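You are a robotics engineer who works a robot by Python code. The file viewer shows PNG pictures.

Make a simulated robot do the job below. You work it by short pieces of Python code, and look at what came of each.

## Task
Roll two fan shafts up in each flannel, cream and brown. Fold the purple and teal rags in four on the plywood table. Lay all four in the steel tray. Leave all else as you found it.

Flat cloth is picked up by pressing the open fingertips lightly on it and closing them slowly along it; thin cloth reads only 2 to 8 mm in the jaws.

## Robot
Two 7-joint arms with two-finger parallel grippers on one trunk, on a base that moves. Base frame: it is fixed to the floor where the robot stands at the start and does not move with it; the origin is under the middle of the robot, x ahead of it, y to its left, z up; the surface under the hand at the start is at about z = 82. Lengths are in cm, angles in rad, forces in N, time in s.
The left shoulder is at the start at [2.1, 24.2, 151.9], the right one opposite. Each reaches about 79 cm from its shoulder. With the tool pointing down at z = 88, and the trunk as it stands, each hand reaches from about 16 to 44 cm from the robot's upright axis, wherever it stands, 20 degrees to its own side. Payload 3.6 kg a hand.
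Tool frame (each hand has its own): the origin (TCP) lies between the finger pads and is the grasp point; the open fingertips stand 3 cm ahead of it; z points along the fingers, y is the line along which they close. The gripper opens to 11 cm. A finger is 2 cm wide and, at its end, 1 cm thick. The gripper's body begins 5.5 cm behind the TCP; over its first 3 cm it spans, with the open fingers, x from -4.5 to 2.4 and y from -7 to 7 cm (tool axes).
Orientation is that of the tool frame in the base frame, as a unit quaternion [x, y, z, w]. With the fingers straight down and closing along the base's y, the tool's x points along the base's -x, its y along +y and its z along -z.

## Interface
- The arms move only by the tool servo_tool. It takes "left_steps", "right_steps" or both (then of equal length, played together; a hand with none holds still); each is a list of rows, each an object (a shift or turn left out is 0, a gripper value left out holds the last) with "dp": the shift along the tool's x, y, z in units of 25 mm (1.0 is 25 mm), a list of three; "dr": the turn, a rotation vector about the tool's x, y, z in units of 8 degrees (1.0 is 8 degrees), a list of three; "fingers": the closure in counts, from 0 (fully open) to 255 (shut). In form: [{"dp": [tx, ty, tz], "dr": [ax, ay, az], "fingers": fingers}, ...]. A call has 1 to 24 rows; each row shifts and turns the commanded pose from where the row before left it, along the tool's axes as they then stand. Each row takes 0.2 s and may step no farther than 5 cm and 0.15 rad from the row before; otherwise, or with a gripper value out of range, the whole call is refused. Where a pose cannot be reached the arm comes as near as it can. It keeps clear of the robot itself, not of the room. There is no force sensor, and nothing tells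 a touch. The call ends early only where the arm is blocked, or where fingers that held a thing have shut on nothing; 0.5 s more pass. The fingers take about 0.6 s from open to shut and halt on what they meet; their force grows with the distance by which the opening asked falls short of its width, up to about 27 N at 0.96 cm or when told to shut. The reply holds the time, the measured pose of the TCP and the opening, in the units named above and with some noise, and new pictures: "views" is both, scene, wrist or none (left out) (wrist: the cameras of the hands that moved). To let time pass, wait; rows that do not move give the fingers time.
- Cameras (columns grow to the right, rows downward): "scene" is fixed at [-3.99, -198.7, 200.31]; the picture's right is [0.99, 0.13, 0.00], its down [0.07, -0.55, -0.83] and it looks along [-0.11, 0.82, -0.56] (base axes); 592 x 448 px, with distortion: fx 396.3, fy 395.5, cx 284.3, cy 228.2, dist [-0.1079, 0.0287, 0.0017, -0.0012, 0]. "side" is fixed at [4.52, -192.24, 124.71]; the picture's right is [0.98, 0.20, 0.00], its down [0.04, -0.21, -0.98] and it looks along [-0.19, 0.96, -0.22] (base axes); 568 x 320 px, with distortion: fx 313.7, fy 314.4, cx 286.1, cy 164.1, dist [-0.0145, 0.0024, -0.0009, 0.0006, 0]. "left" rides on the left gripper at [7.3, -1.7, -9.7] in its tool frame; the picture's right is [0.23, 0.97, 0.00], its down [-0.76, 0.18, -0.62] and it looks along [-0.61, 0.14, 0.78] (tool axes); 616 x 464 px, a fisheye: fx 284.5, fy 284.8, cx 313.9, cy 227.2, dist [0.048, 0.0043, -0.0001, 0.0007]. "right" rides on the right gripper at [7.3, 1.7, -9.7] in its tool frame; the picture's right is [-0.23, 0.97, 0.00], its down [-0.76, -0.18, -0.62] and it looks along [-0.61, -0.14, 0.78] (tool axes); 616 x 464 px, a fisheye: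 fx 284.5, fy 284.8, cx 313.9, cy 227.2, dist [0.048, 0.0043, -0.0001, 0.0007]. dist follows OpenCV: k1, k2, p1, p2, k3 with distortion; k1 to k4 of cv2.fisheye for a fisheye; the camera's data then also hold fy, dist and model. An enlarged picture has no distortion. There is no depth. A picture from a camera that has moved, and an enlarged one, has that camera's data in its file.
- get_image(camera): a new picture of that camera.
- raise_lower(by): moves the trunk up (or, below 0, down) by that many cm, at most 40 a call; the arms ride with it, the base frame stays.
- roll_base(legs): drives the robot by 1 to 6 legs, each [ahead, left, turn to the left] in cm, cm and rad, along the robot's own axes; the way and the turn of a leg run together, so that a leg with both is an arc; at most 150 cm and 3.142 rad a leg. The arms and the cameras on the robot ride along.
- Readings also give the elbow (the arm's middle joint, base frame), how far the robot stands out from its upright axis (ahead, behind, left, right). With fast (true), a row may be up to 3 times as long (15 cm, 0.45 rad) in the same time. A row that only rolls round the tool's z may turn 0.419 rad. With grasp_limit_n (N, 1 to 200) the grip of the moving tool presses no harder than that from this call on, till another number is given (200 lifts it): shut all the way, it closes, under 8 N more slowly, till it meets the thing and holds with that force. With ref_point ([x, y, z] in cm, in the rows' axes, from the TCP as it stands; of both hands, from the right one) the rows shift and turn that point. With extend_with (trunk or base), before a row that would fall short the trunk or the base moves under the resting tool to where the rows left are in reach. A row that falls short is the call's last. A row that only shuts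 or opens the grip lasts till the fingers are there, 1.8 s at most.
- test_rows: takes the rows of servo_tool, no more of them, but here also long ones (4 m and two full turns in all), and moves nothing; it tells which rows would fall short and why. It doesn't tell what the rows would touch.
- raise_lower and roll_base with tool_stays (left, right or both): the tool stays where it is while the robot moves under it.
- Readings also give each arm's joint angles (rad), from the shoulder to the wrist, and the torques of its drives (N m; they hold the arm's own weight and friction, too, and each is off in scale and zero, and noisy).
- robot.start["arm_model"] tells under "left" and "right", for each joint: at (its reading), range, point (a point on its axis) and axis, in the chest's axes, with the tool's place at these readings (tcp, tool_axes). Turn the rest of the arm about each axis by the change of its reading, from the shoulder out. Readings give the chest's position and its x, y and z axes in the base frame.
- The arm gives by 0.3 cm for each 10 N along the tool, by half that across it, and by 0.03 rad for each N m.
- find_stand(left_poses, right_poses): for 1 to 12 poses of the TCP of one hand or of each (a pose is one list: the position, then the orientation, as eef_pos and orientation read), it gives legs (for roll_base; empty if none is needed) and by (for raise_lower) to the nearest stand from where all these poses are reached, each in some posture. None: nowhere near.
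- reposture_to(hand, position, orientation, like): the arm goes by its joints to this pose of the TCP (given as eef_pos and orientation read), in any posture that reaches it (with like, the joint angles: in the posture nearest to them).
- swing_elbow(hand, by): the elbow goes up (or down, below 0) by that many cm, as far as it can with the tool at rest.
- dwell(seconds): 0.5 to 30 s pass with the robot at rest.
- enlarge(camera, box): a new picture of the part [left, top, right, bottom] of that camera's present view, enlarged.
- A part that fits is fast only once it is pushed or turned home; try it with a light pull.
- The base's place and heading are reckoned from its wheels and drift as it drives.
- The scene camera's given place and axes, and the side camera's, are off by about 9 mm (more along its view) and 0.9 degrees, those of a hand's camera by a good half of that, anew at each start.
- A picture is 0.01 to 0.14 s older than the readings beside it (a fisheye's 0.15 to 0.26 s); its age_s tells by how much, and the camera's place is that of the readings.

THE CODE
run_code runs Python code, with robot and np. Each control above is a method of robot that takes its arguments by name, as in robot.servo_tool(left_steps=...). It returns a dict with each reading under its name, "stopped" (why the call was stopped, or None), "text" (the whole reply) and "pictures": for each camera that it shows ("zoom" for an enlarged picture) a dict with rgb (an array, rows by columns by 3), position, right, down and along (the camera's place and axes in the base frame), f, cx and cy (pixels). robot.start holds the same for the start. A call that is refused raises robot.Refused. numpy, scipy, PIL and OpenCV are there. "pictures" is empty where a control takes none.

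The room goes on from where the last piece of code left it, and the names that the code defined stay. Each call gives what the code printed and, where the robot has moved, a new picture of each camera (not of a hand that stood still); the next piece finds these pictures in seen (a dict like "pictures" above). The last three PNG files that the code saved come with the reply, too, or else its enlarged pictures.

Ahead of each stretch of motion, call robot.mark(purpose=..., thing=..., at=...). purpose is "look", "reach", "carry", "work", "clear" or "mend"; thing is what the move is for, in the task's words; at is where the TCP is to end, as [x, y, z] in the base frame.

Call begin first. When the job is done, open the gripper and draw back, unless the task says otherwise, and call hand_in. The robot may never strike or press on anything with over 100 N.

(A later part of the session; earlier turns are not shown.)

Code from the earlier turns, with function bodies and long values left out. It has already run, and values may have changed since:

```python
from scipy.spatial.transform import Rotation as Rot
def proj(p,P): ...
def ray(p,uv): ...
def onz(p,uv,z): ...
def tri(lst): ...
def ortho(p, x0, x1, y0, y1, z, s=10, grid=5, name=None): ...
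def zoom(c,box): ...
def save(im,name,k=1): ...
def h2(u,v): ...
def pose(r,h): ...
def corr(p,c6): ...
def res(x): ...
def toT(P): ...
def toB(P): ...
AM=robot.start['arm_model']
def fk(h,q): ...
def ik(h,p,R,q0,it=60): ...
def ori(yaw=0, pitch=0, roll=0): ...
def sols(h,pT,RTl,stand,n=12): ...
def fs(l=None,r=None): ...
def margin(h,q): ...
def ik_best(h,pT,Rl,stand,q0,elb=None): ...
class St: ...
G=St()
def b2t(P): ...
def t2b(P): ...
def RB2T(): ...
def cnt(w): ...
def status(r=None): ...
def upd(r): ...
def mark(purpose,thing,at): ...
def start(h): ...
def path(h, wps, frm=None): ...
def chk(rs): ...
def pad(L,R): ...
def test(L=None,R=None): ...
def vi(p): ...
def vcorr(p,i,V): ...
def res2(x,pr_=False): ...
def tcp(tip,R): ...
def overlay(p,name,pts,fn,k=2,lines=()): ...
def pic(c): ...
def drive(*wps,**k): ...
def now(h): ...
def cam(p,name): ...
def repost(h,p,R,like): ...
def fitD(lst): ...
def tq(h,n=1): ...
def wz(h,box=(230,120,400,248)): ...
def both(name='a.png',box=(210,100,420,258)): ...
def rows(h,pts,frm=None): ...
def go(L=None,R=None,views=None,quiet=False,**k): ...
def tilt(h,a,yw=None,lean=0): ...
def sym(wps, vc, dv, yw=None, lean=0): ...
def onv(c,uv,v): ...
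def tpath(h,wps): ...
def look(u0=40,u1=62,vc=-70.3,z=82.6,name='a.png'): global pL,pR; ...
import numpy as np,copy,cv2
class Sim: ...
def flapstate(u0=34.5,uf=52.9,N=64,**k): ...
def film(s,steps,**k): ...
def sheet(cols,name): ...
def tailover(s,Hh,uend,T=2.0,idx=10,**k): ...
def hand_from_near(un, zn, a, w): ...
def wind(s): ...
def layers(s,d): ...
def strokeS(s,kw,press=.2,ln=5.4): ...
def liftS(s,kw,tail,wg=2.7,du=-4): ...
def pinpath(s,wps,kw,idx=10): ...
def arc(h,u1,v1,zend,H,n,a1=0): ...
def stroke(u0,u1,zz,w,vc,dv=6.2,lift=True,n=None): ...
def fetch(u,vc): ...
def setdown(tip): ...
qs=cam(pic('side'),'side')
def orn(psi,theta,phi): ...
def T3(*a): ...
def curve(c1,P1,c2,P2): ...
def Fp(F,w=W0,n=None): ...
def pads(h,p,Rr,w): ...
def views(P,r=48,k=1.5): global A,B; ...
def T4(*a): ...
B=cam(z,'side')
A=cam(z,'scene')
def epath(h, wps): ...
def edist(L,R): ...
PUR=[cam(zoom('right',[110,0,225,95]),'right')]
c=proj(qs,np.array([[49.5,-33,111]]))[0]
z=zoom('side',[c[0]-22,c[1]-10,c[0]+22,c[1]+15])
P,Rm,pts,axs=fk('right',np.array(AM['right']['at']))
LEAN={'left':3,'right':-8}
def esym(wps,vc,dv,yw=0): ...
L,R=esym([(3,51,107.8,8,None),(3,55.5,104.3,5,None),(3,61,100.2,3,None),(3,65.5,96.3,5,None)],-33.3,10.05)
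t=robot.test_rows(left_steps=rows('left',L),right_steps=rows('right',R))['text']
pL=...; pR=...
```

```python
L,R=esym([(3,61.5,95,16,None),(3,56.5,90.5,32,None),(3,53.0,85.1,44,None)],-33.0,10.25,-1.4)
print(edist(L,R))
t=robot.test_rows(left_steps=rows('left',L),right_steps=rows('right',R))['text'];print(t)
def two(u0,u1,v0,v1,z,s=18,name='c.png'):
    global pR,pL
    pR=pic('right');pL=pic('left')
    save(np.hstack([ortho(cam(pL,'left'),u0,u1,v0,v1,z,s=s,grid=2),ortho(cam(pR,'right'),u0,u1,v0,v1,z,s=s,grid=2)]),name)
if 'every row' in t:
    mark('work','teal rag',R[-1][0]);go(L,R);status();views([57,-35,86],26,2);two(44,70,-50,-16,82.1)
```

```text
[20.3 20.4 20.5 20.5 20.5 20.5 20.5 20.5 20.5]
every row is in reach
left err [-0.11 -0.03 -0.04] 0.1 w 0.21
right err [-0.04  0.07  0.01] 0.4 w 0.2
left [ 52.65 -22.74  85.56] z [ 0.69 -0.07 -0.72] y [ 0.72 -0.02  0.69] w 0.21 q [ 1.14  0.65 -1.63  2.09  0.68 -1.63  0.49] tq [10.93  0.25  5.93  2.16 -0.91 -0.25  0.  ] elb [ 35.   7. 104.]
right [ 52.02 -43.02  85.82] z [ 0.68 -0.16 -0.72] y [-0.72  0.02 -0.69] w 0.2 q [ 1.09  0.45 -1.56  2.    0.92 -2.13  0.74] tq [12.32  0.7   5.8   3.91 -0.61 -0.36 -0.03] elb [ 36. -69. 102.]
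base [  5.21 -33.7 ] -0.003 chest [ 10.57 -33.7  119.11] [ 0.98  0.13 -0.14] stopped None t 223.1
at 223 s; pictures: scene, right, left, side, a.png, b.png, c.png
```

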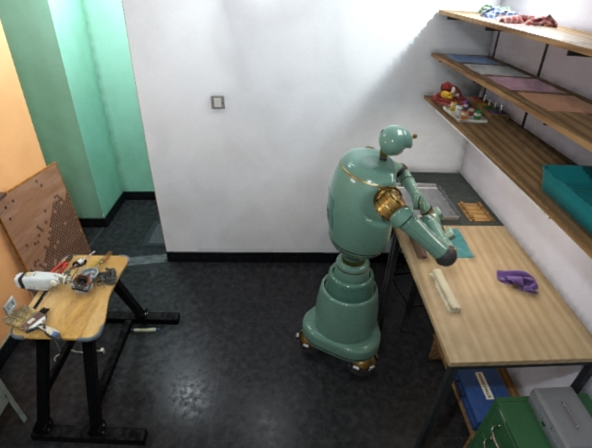

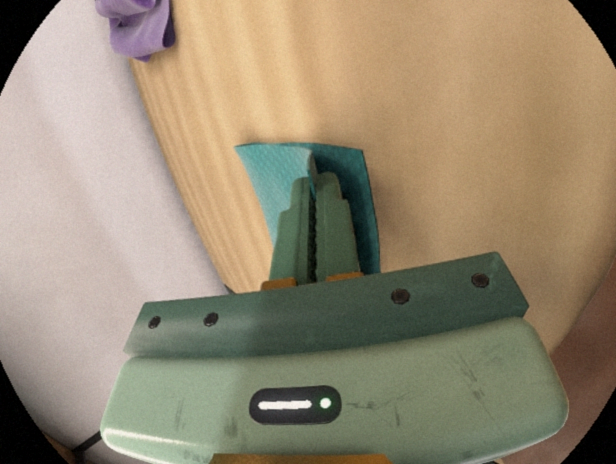

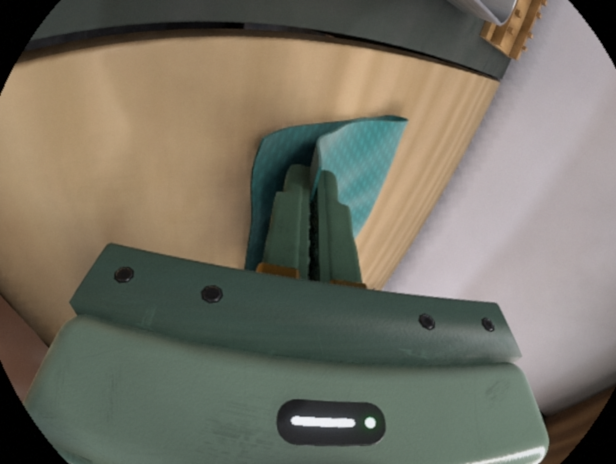

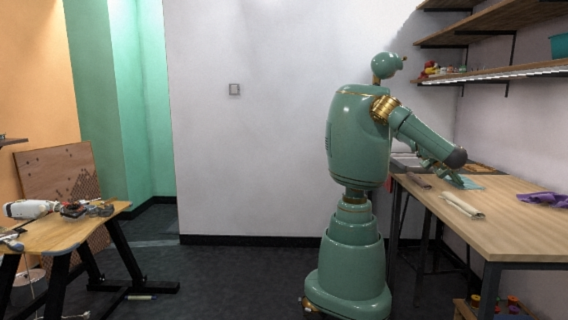

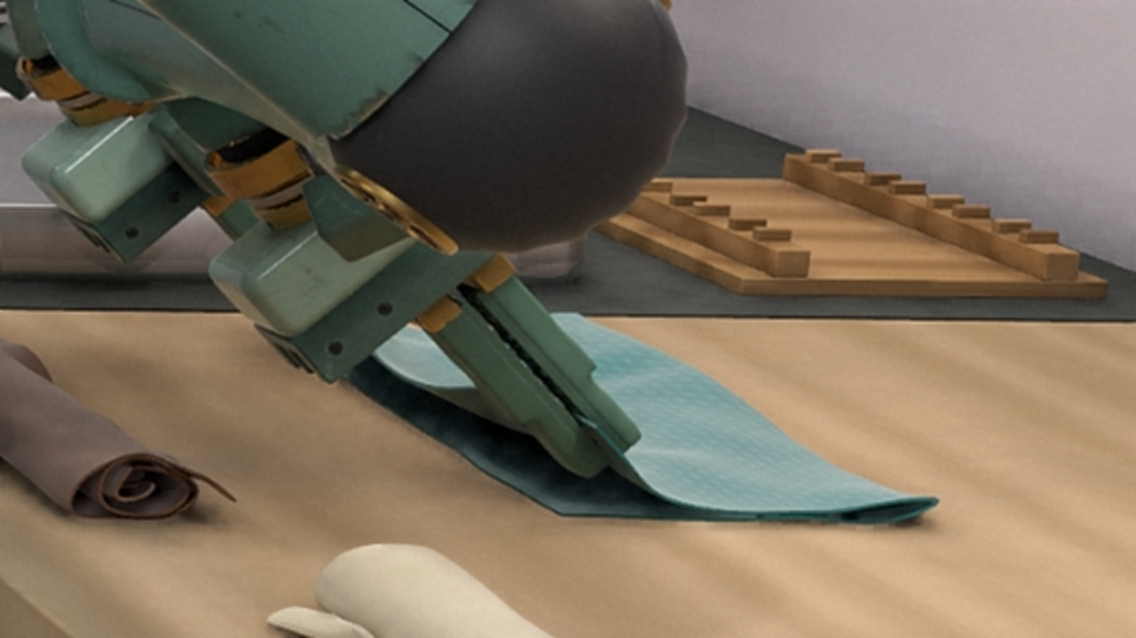

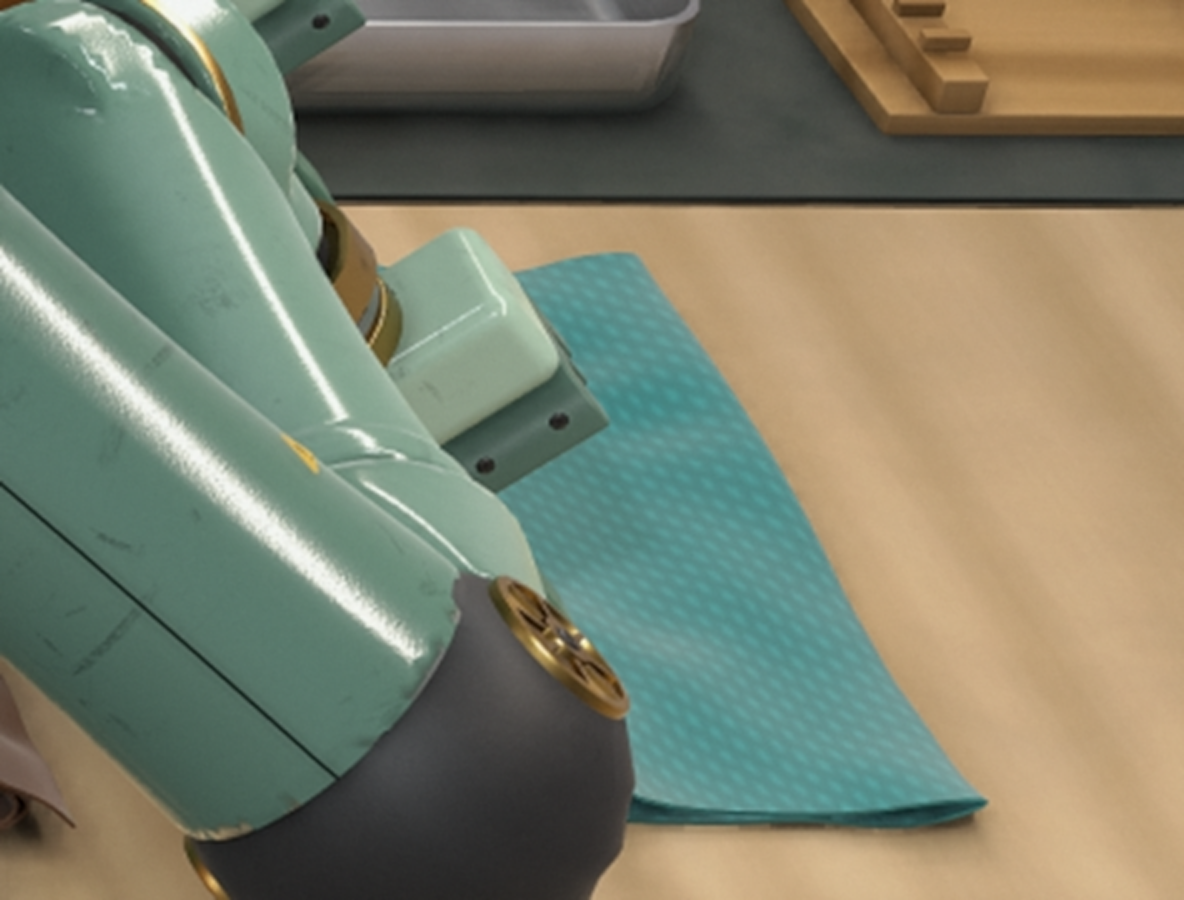

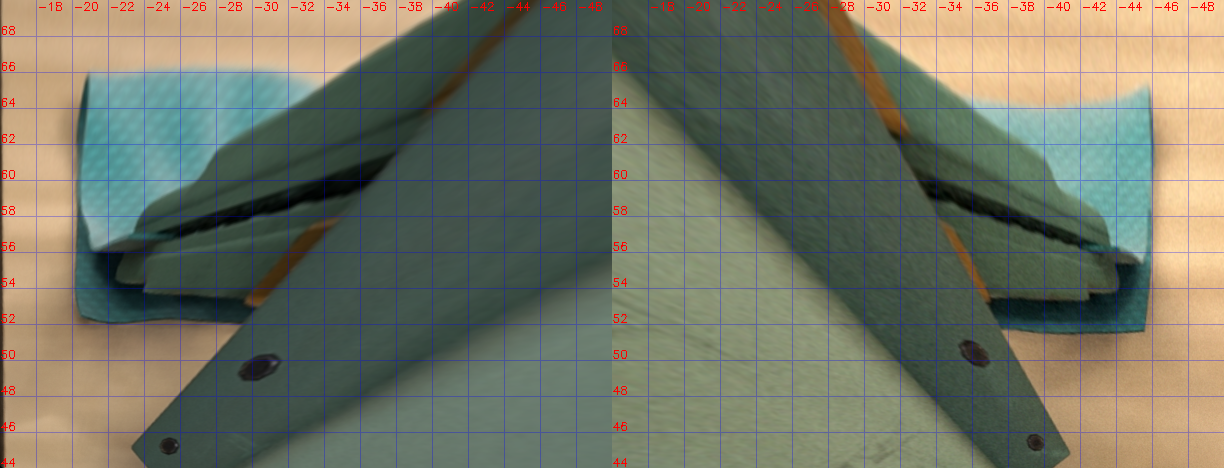

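```python
L,R=esym([(1,52.9,85.25,44,1.5),(3,50.3,87.6,40,2.2)],-33.0,10.25,-1.4)
mark('clear','teal rag',R[-1][0]);go(L,R)
Rp=ori(-1.4,0)
R=tpath('right',[(6,(54,-39,91.5),orn(0,18,42),5),(6,(58.7,-33,88),Rp,6)])
L=tpath('left',[(6,(50,-18,93),tilt('left',25),4),(6,(50,-15,97),tilt('left',15),None)])
t=robot.test_rows(left_steps=rows('left',L),right_steps=rows('right',R))['text'];print(t,chk(rows('right',R)))
if 'every row' in t:
    mark('reach','teal rag',R[-1][0]);go(L,R);status();views([57,-35,86],26,2);two(46,70,-50,-16,82.2)
```

```text
left err [-0.06  0.06  0.01] 0.2 w 2.31
right err [-0.04  0.03  0.04] 0.4 w 2.3
every row is in reach (np.float64(1.91), np.float64(0.147))
left err [-0.09  0.03 -0.03] 0.5 w 4.04
right err [-0.02 -0.05  0.05] 0.1 w 6.1
left [ 49.14 -14.94  99.87] z [ 0.26 -0.02 -0.97] y [ 0.96 -0.03  0.26] w 4.04 q [ 1.54  0.89 -1.39  2.22  1.89 -1.94  0.33] tq [11.    0.06  6.48 -0.42 -0.42 -0.07  0.04] elb [ 34.  13. 116.]
right [ 58.68 -33.05  91.05] z [-0.  0. -1.] y [0.03 1.   0.  ] w 6.1 q [ 1.26  0.02 -1.12  1.18  1.76 -2.2   1.8 ] tq [16.14 -0.8   5.48  3.73 -0.04  0.21 -0.01] elb [ 41. -56. 106.]
base [  5.21 -33.7 ] -0.003 chest [ 10.55 -33.67 119.16] [ 0.98  0.13 -0.14] stopped None t 228.4
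at 228 s; pictures: scene, right, left, side, a.png, b.png, c.png
```

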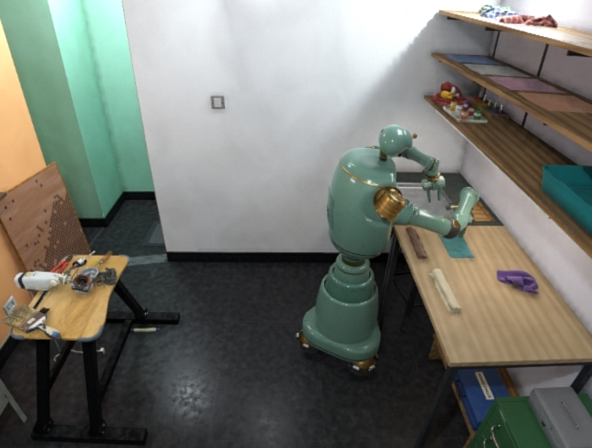

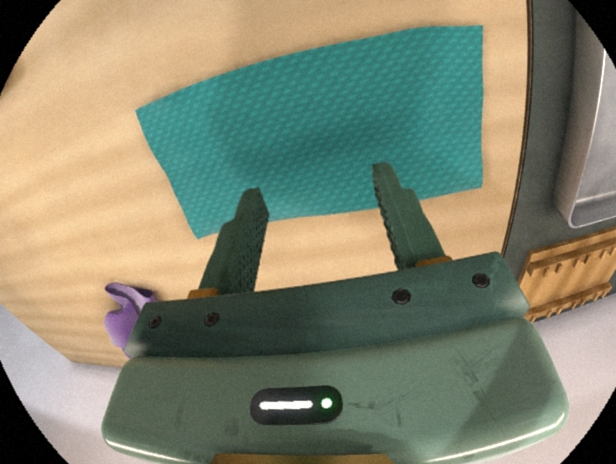

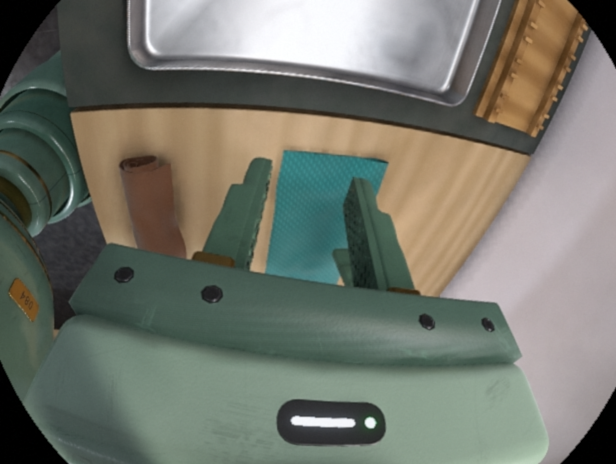

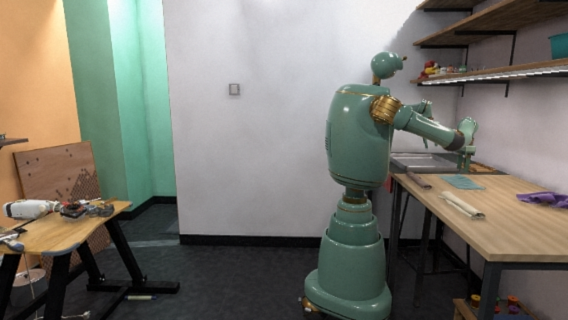

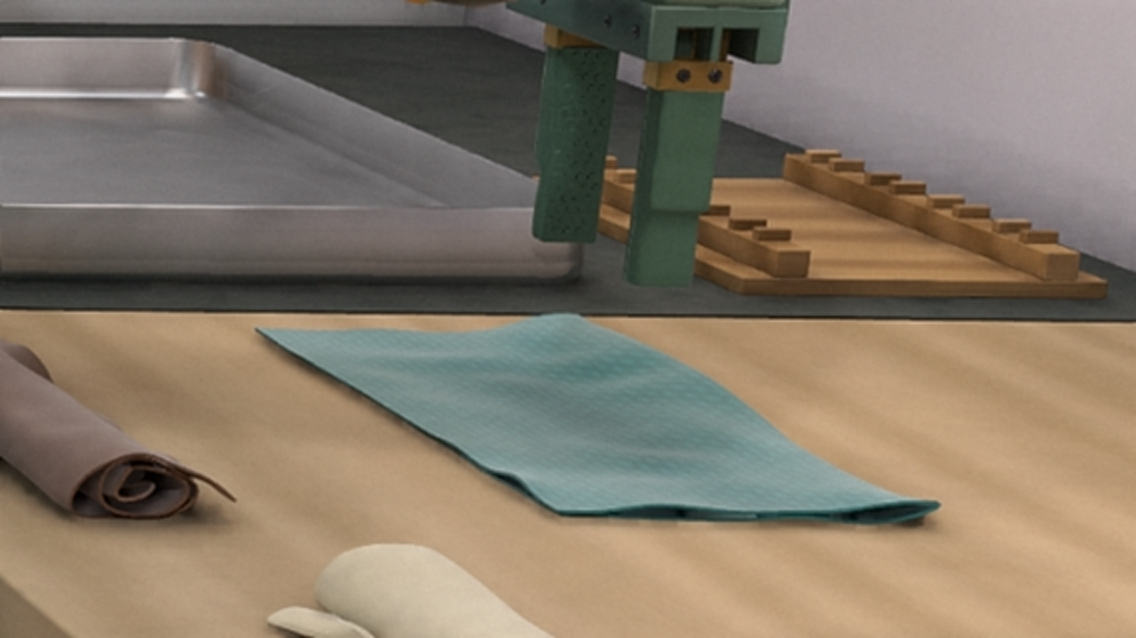

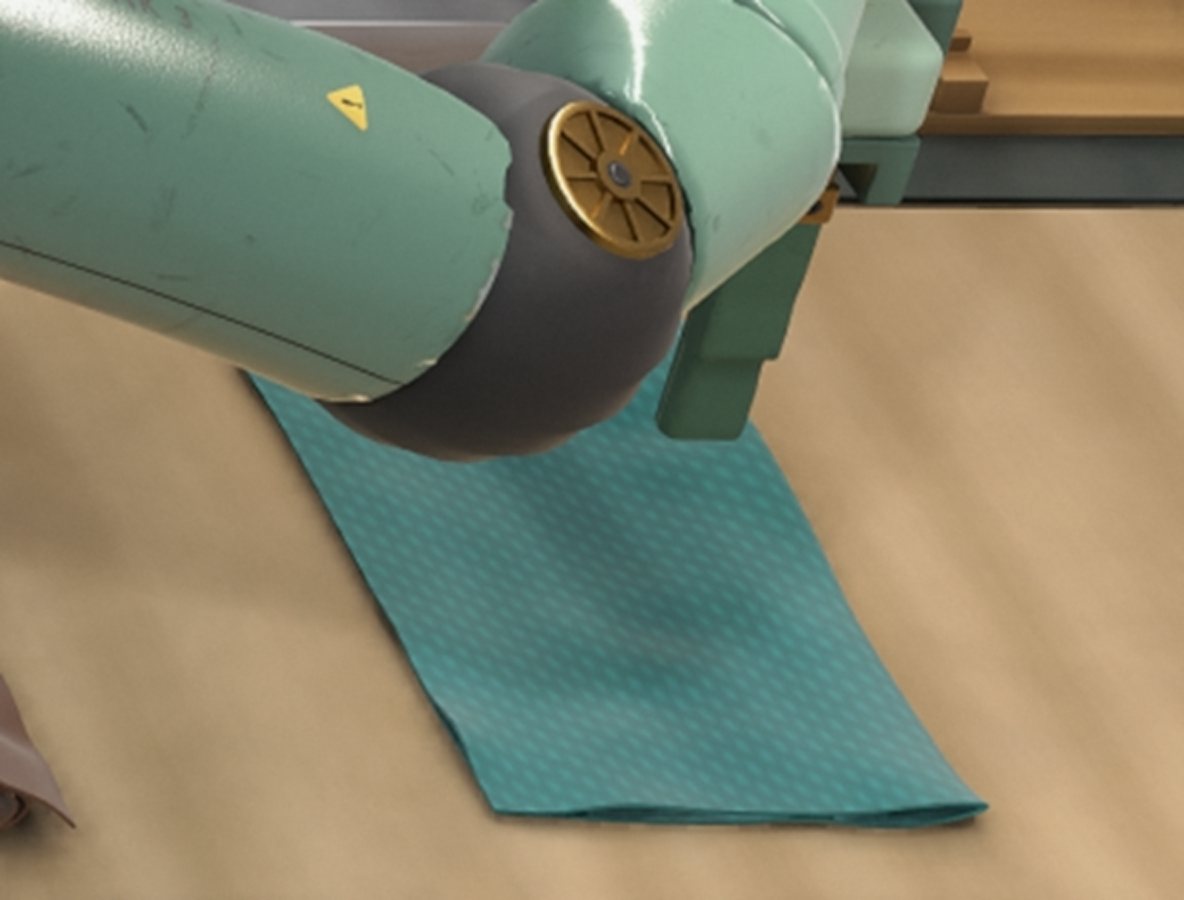

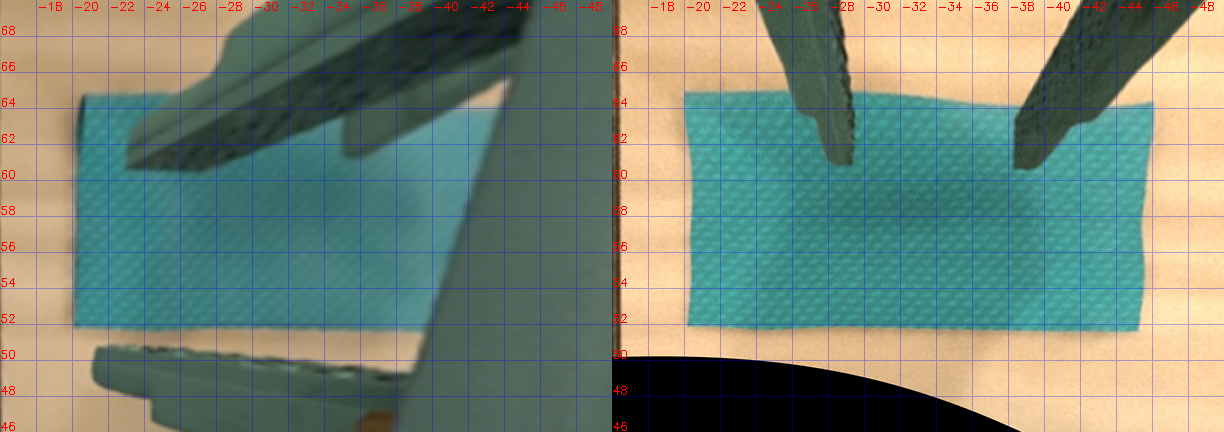

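```python
def rollR(a,yw=0,p=0): return ori(yw,p,a)   # a>0: fingers point left
print(rollR(44,-1).apply([0,0,1]))
uc,vc=59.0,-32.9
W=[(3,(uc,vc,82.0),Rp,6.5),(5,(uc,vc+2.5,93.5),rollR(5,-1),None),(3,(uc,vc+2,92),rollR(25,-1),None),(3,(uc,vc-1,87.5),rollR(38,-1),None),(3,(uc,vc+2.5-3,83.6),rollR(44,-1),None)]
test(None,tpath('right',W))
R=tpath('right',[(2,(uc,vc,83.2),Rp,6.5),(2,(uc,vc,82.0),Rp,None)])
mark('reach','teal rag',R[-1][0]);go(None,R);print(now('right')[0]-[0,0,3])
views([58,-33,84],16,2)
```

```text
[ 0.01  0.69 -0.72]
right 17 (np.float64(3.47), np.float64(0.116)) every row is in reach
right err [-0.02 -0.02  0.1 ] 0.2 w 6.5
[ 58.98 -32.92  82.1 ]
at 229 s; pictures: scene, right, side, a.png, b.png
```

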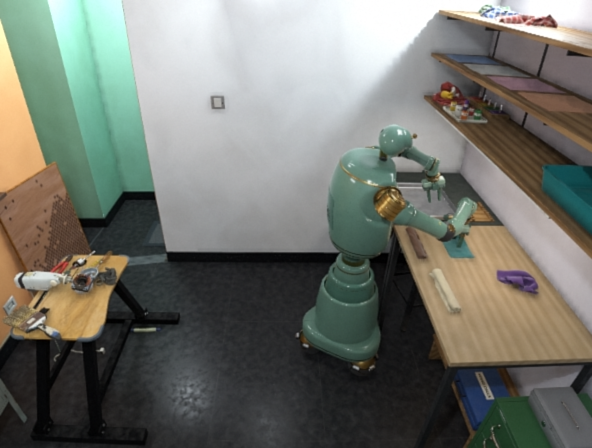

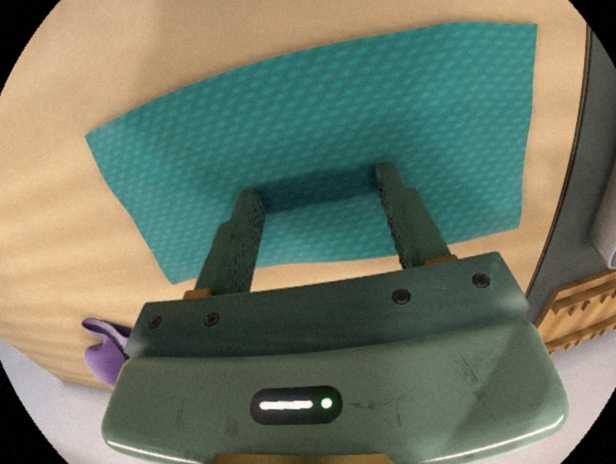

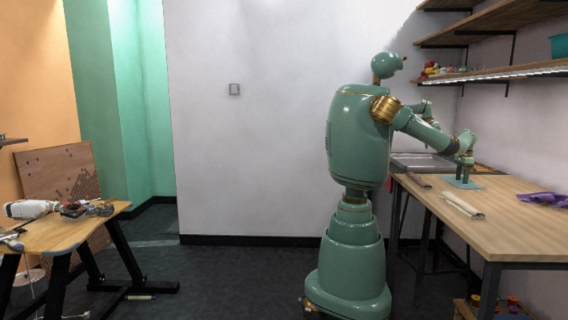

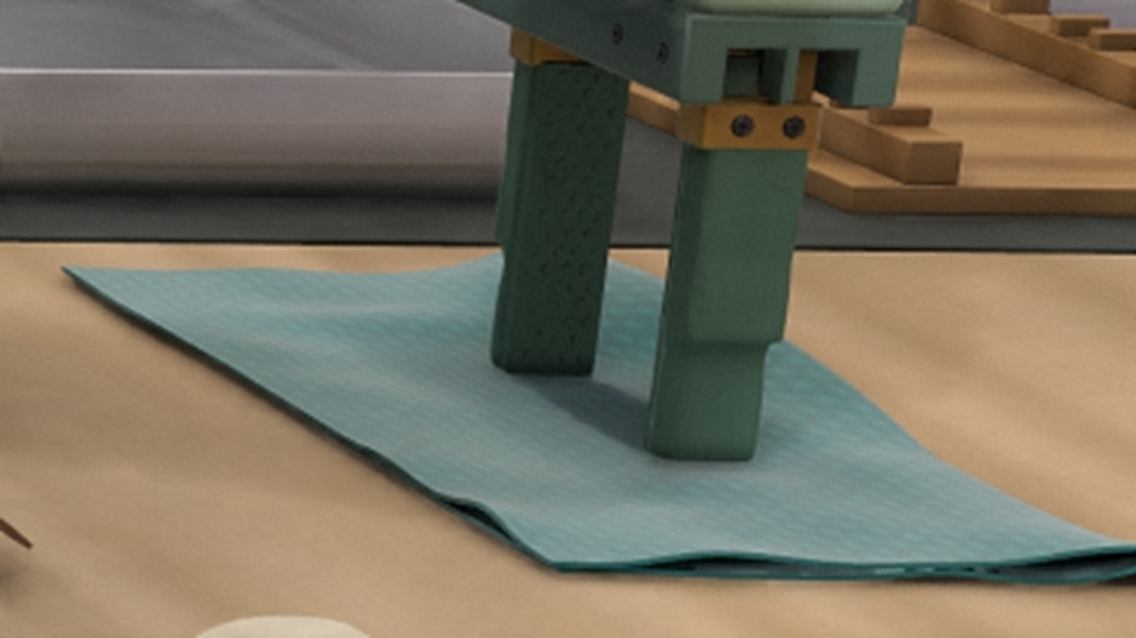

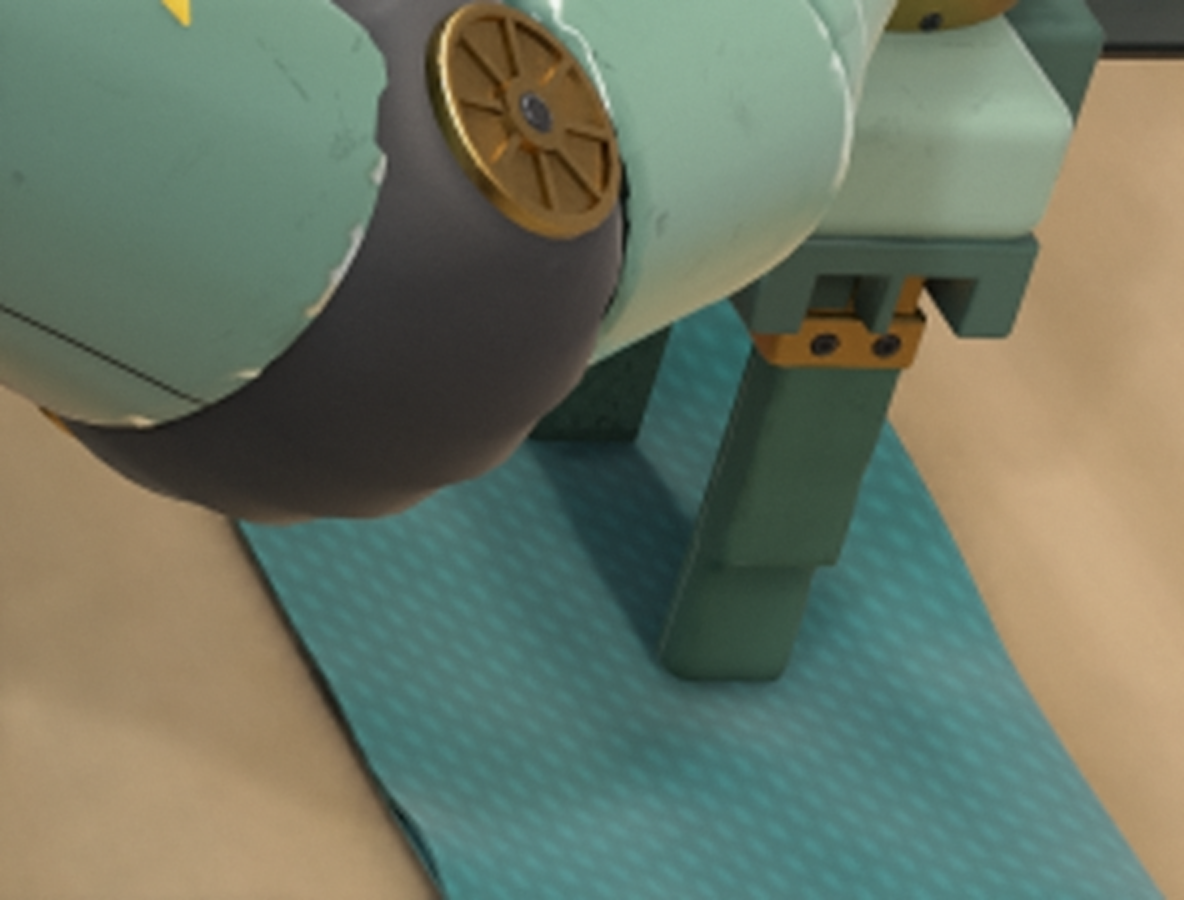

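```python
R=tpath('right',[(1,(uc,vc,81.87),Rp,None),(2,None,Rp,3.3)])
mark('work','teal rag',R[-1][0]);go(None,R);print(now('right')[0]-[0,0,3],G.r['time_s'])
views([58,-33,84],16,2)
pR=pic('right');save(pR,'c.png',2)
```

```text
right err [-0.04 -0.05  0.19] 0.3 w 3.09
[ 58.96 -32.95  82.06] 235.5
at 236 s; pictures: scene, right, side, a.png, b.png, c.png
```

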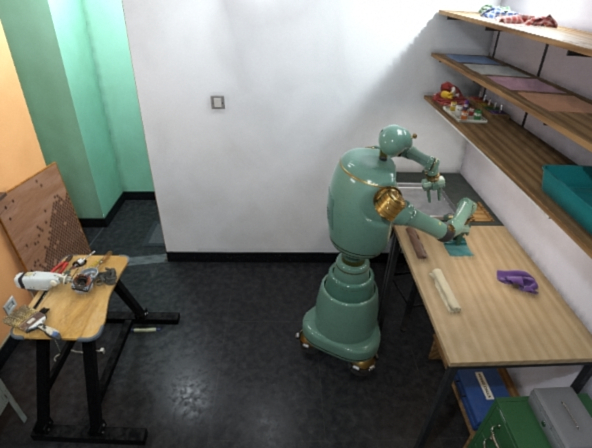

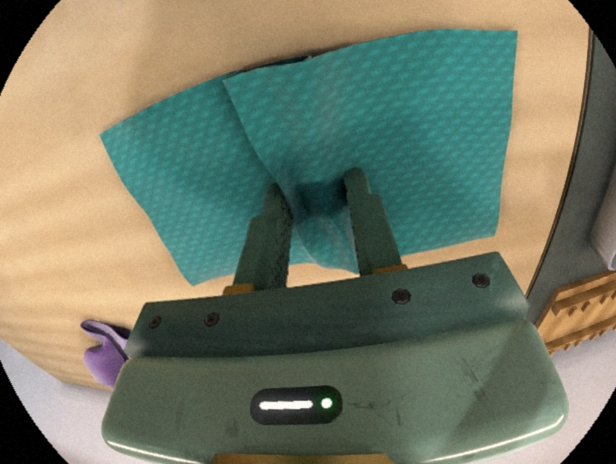

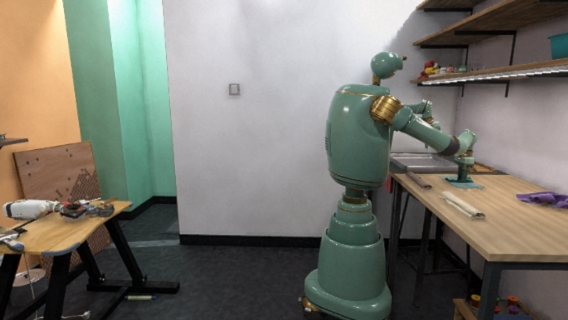

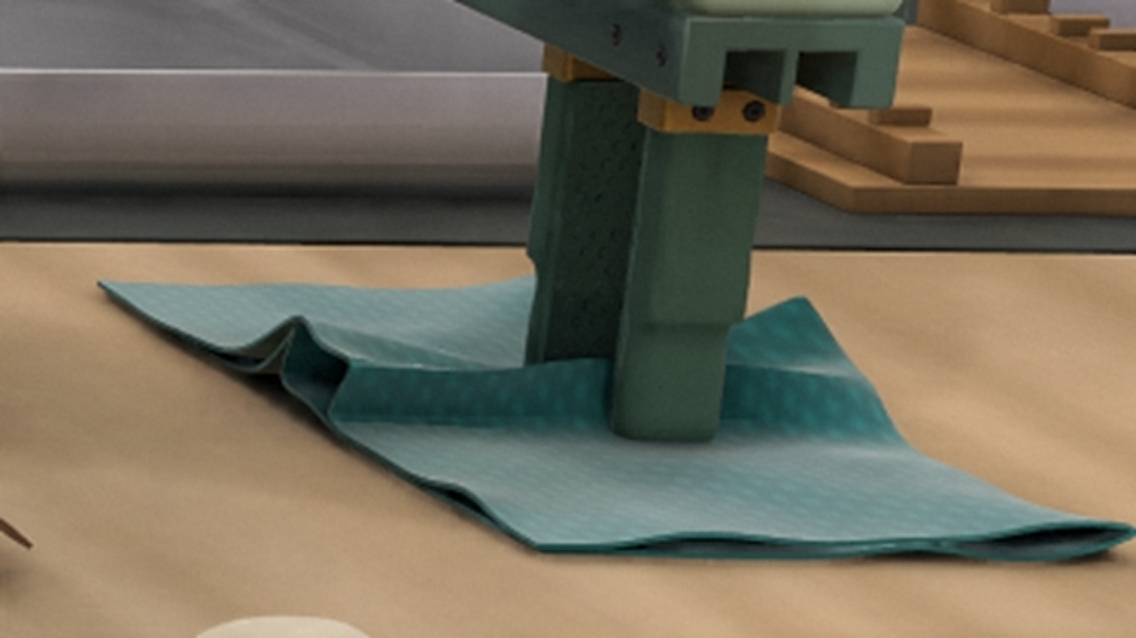

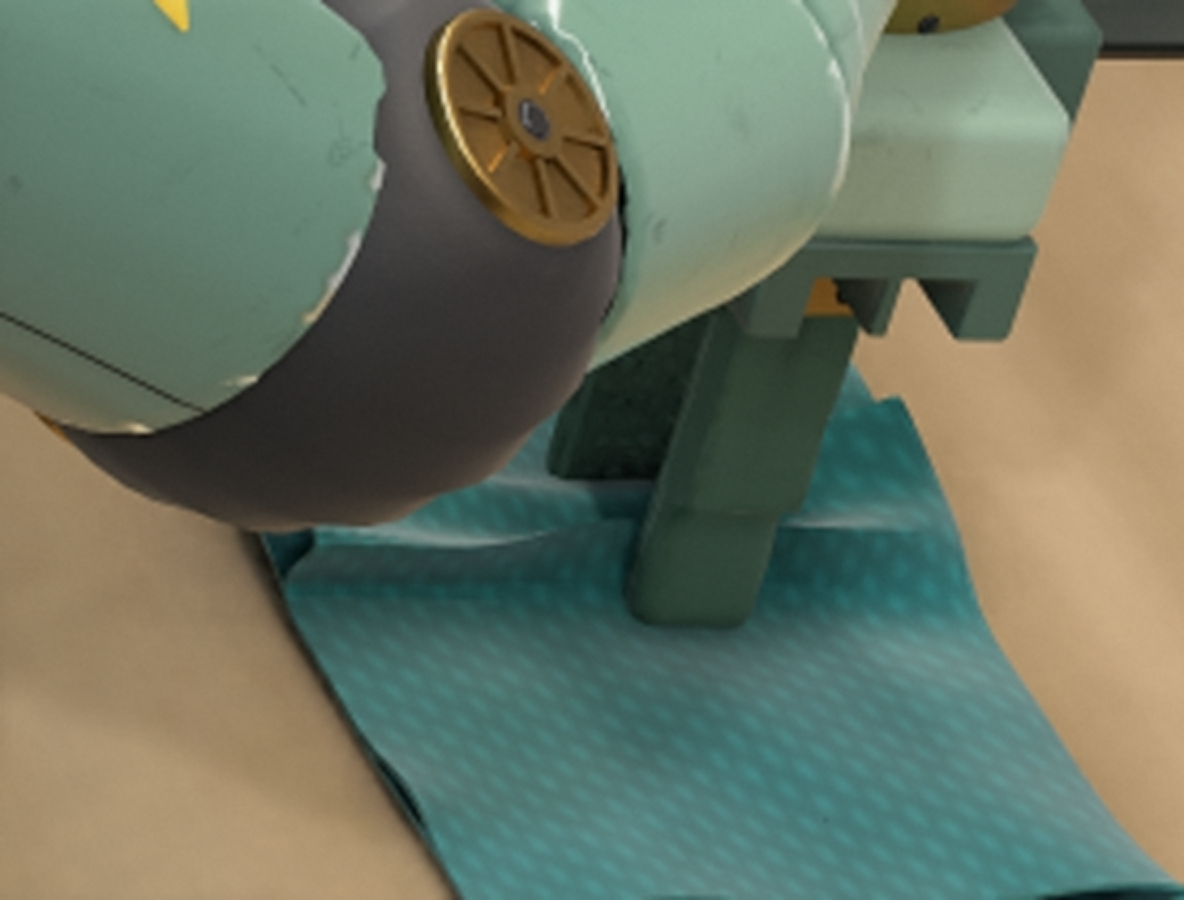

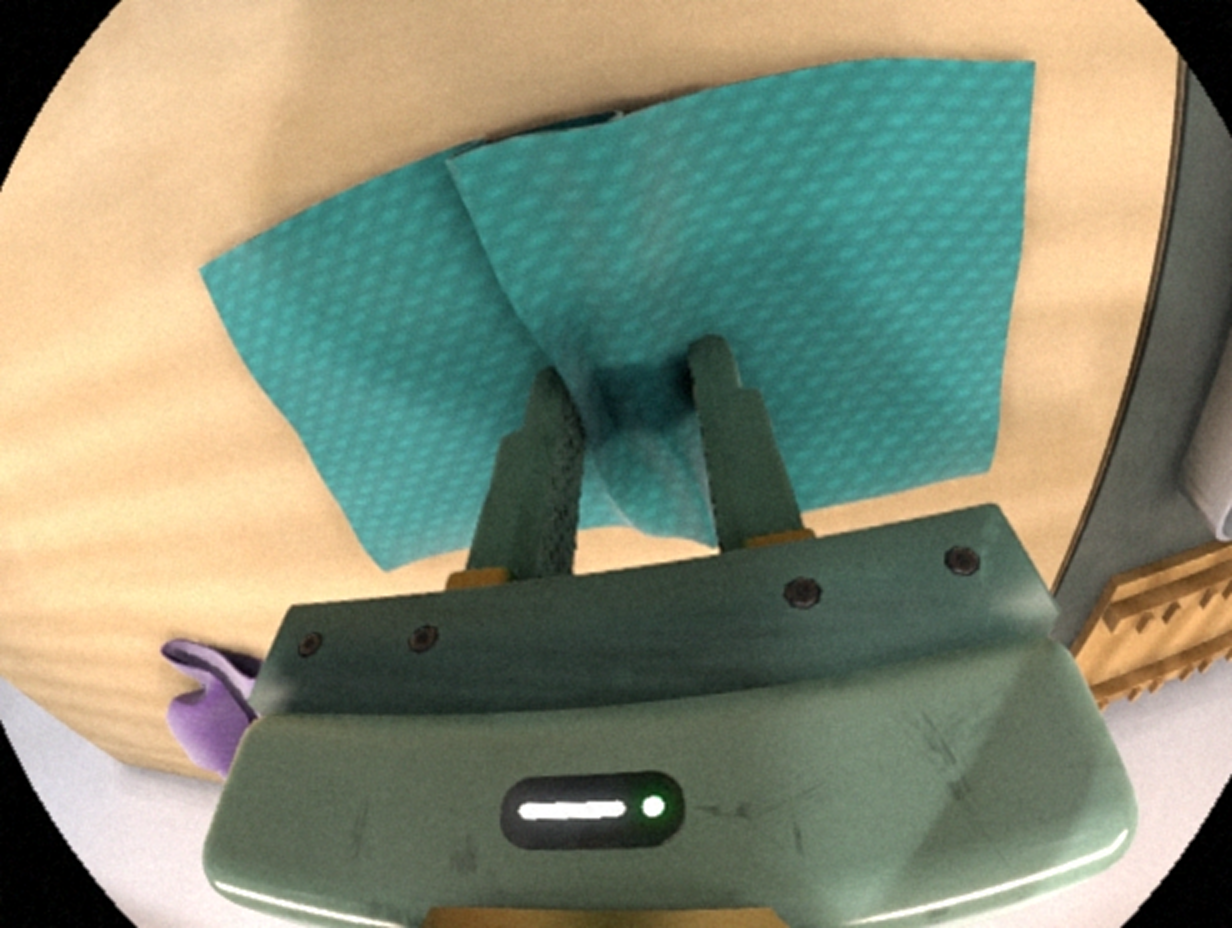

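```python
R=tpath('right',[(2,(uc,vc,81.95),Rp,0)])
go(None,R);print(now('right')[0]-[0,0,3],G.r['time_s'])
views([58,-33,84],16,2)
pR=pic('right');save(pR,'c.png',2)
```

```text
right err [-0.07 -0.09  0.16] 0.4 w 0.72
[ 58.93 -32.99  82.11] 241.3
at 241 s; pictures: scene, right, side, a.png, b.png, c.png
```

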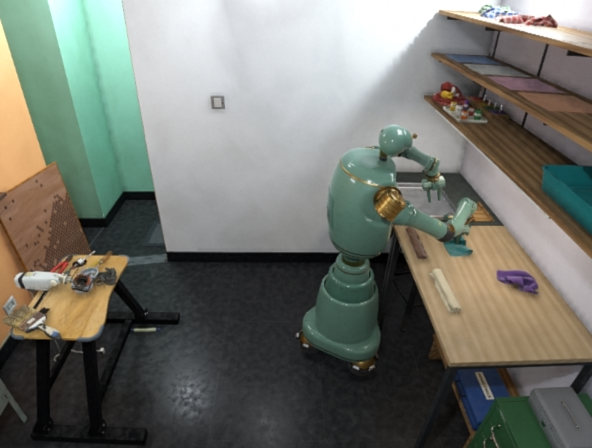

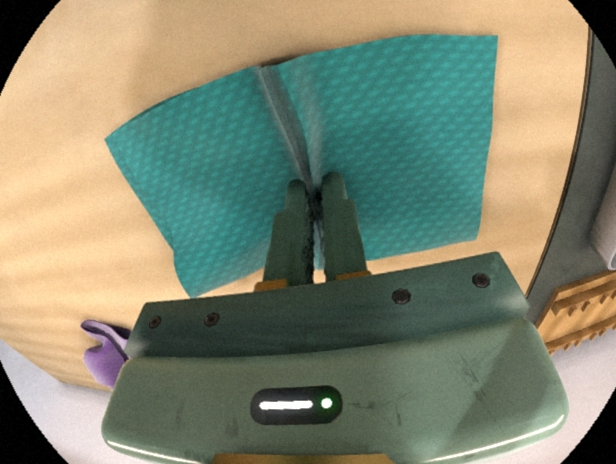

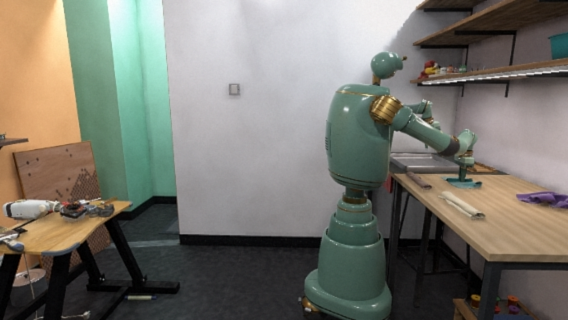

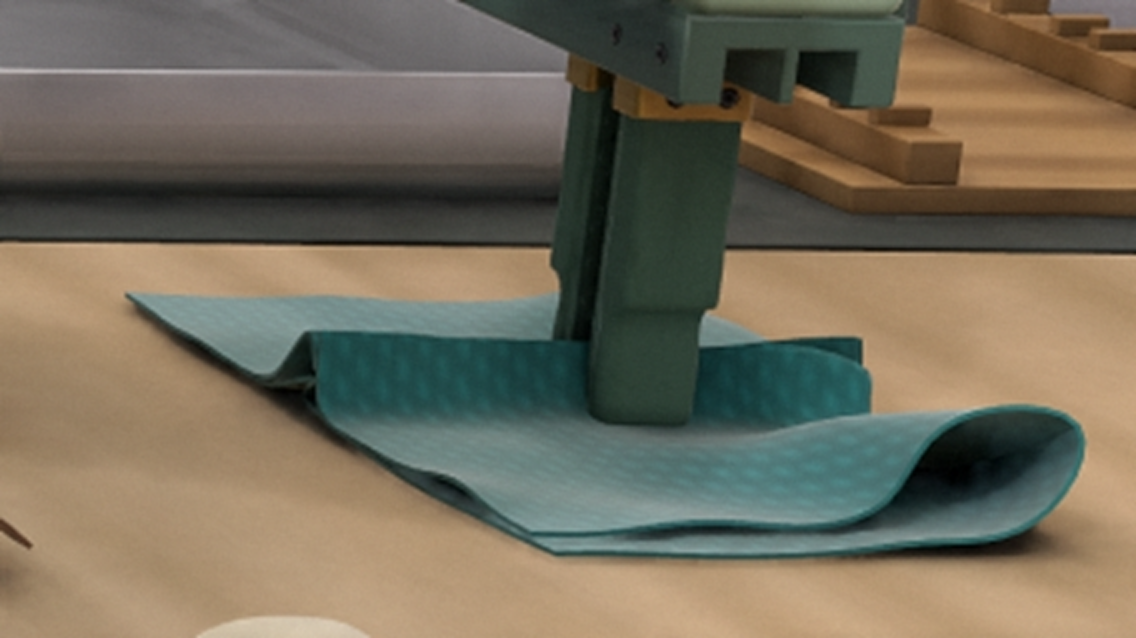

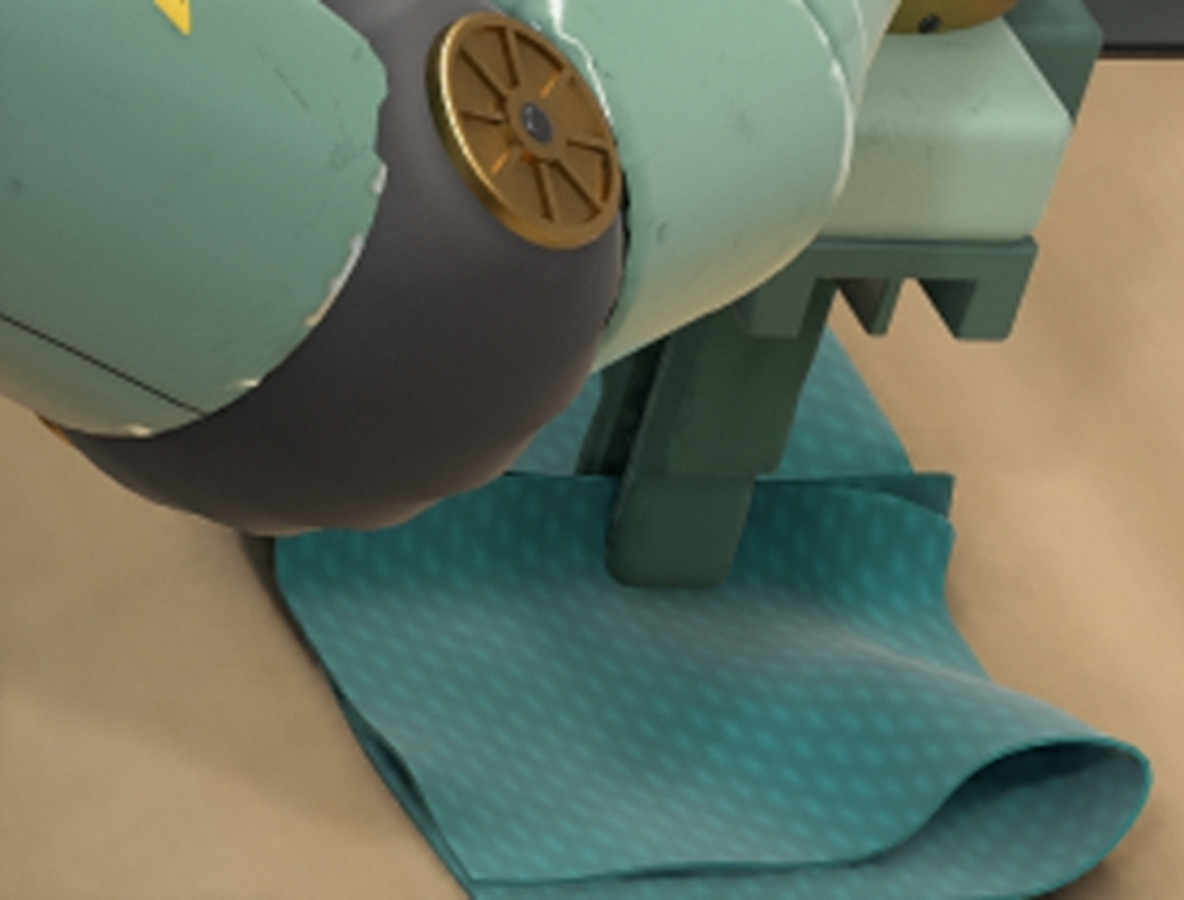

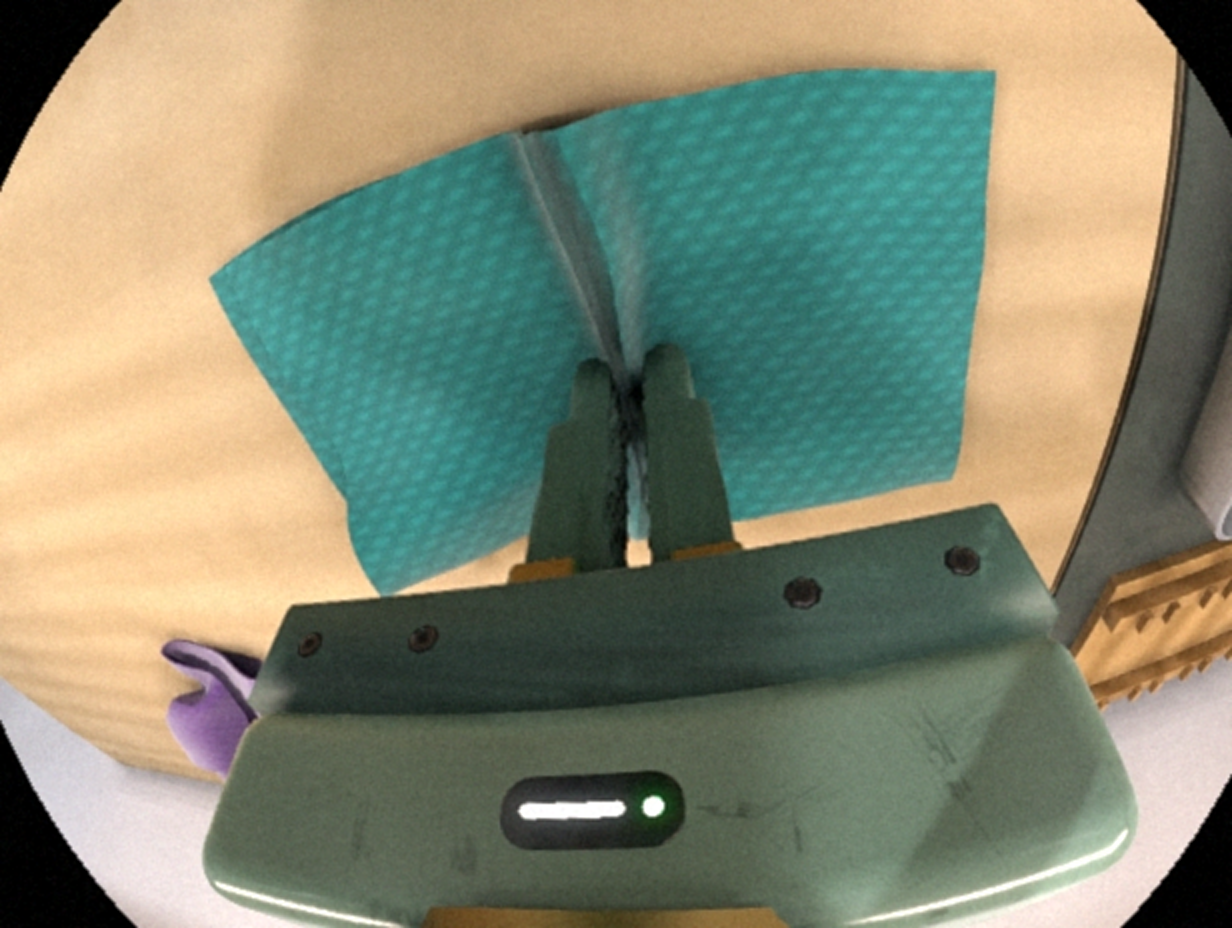

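```python
save(ortho(cam(pR,'right'),46,70,-50,-16,82.2,s=25,grid=1),'d.png')
R=tpath('right',[(3,(uc,vc+.3,85.5),Rp,None),(5,(uc,vc+2.5,93.0),rollR(8,-1),None)])
mark('work','teal rag',R[-1][0]);go(None,R)
views([58,-31,88],18,2)
pR=pic('right');pL=pic('left');save(np.hstack([pL['rgb'],pR['rgb']]),'c.png')
```

```text
right err [-0.08 -0.02  0.08] 0.2 w 0.7
at 244 s; pictures: scene, right, side, a.png, b.png, c.png
```

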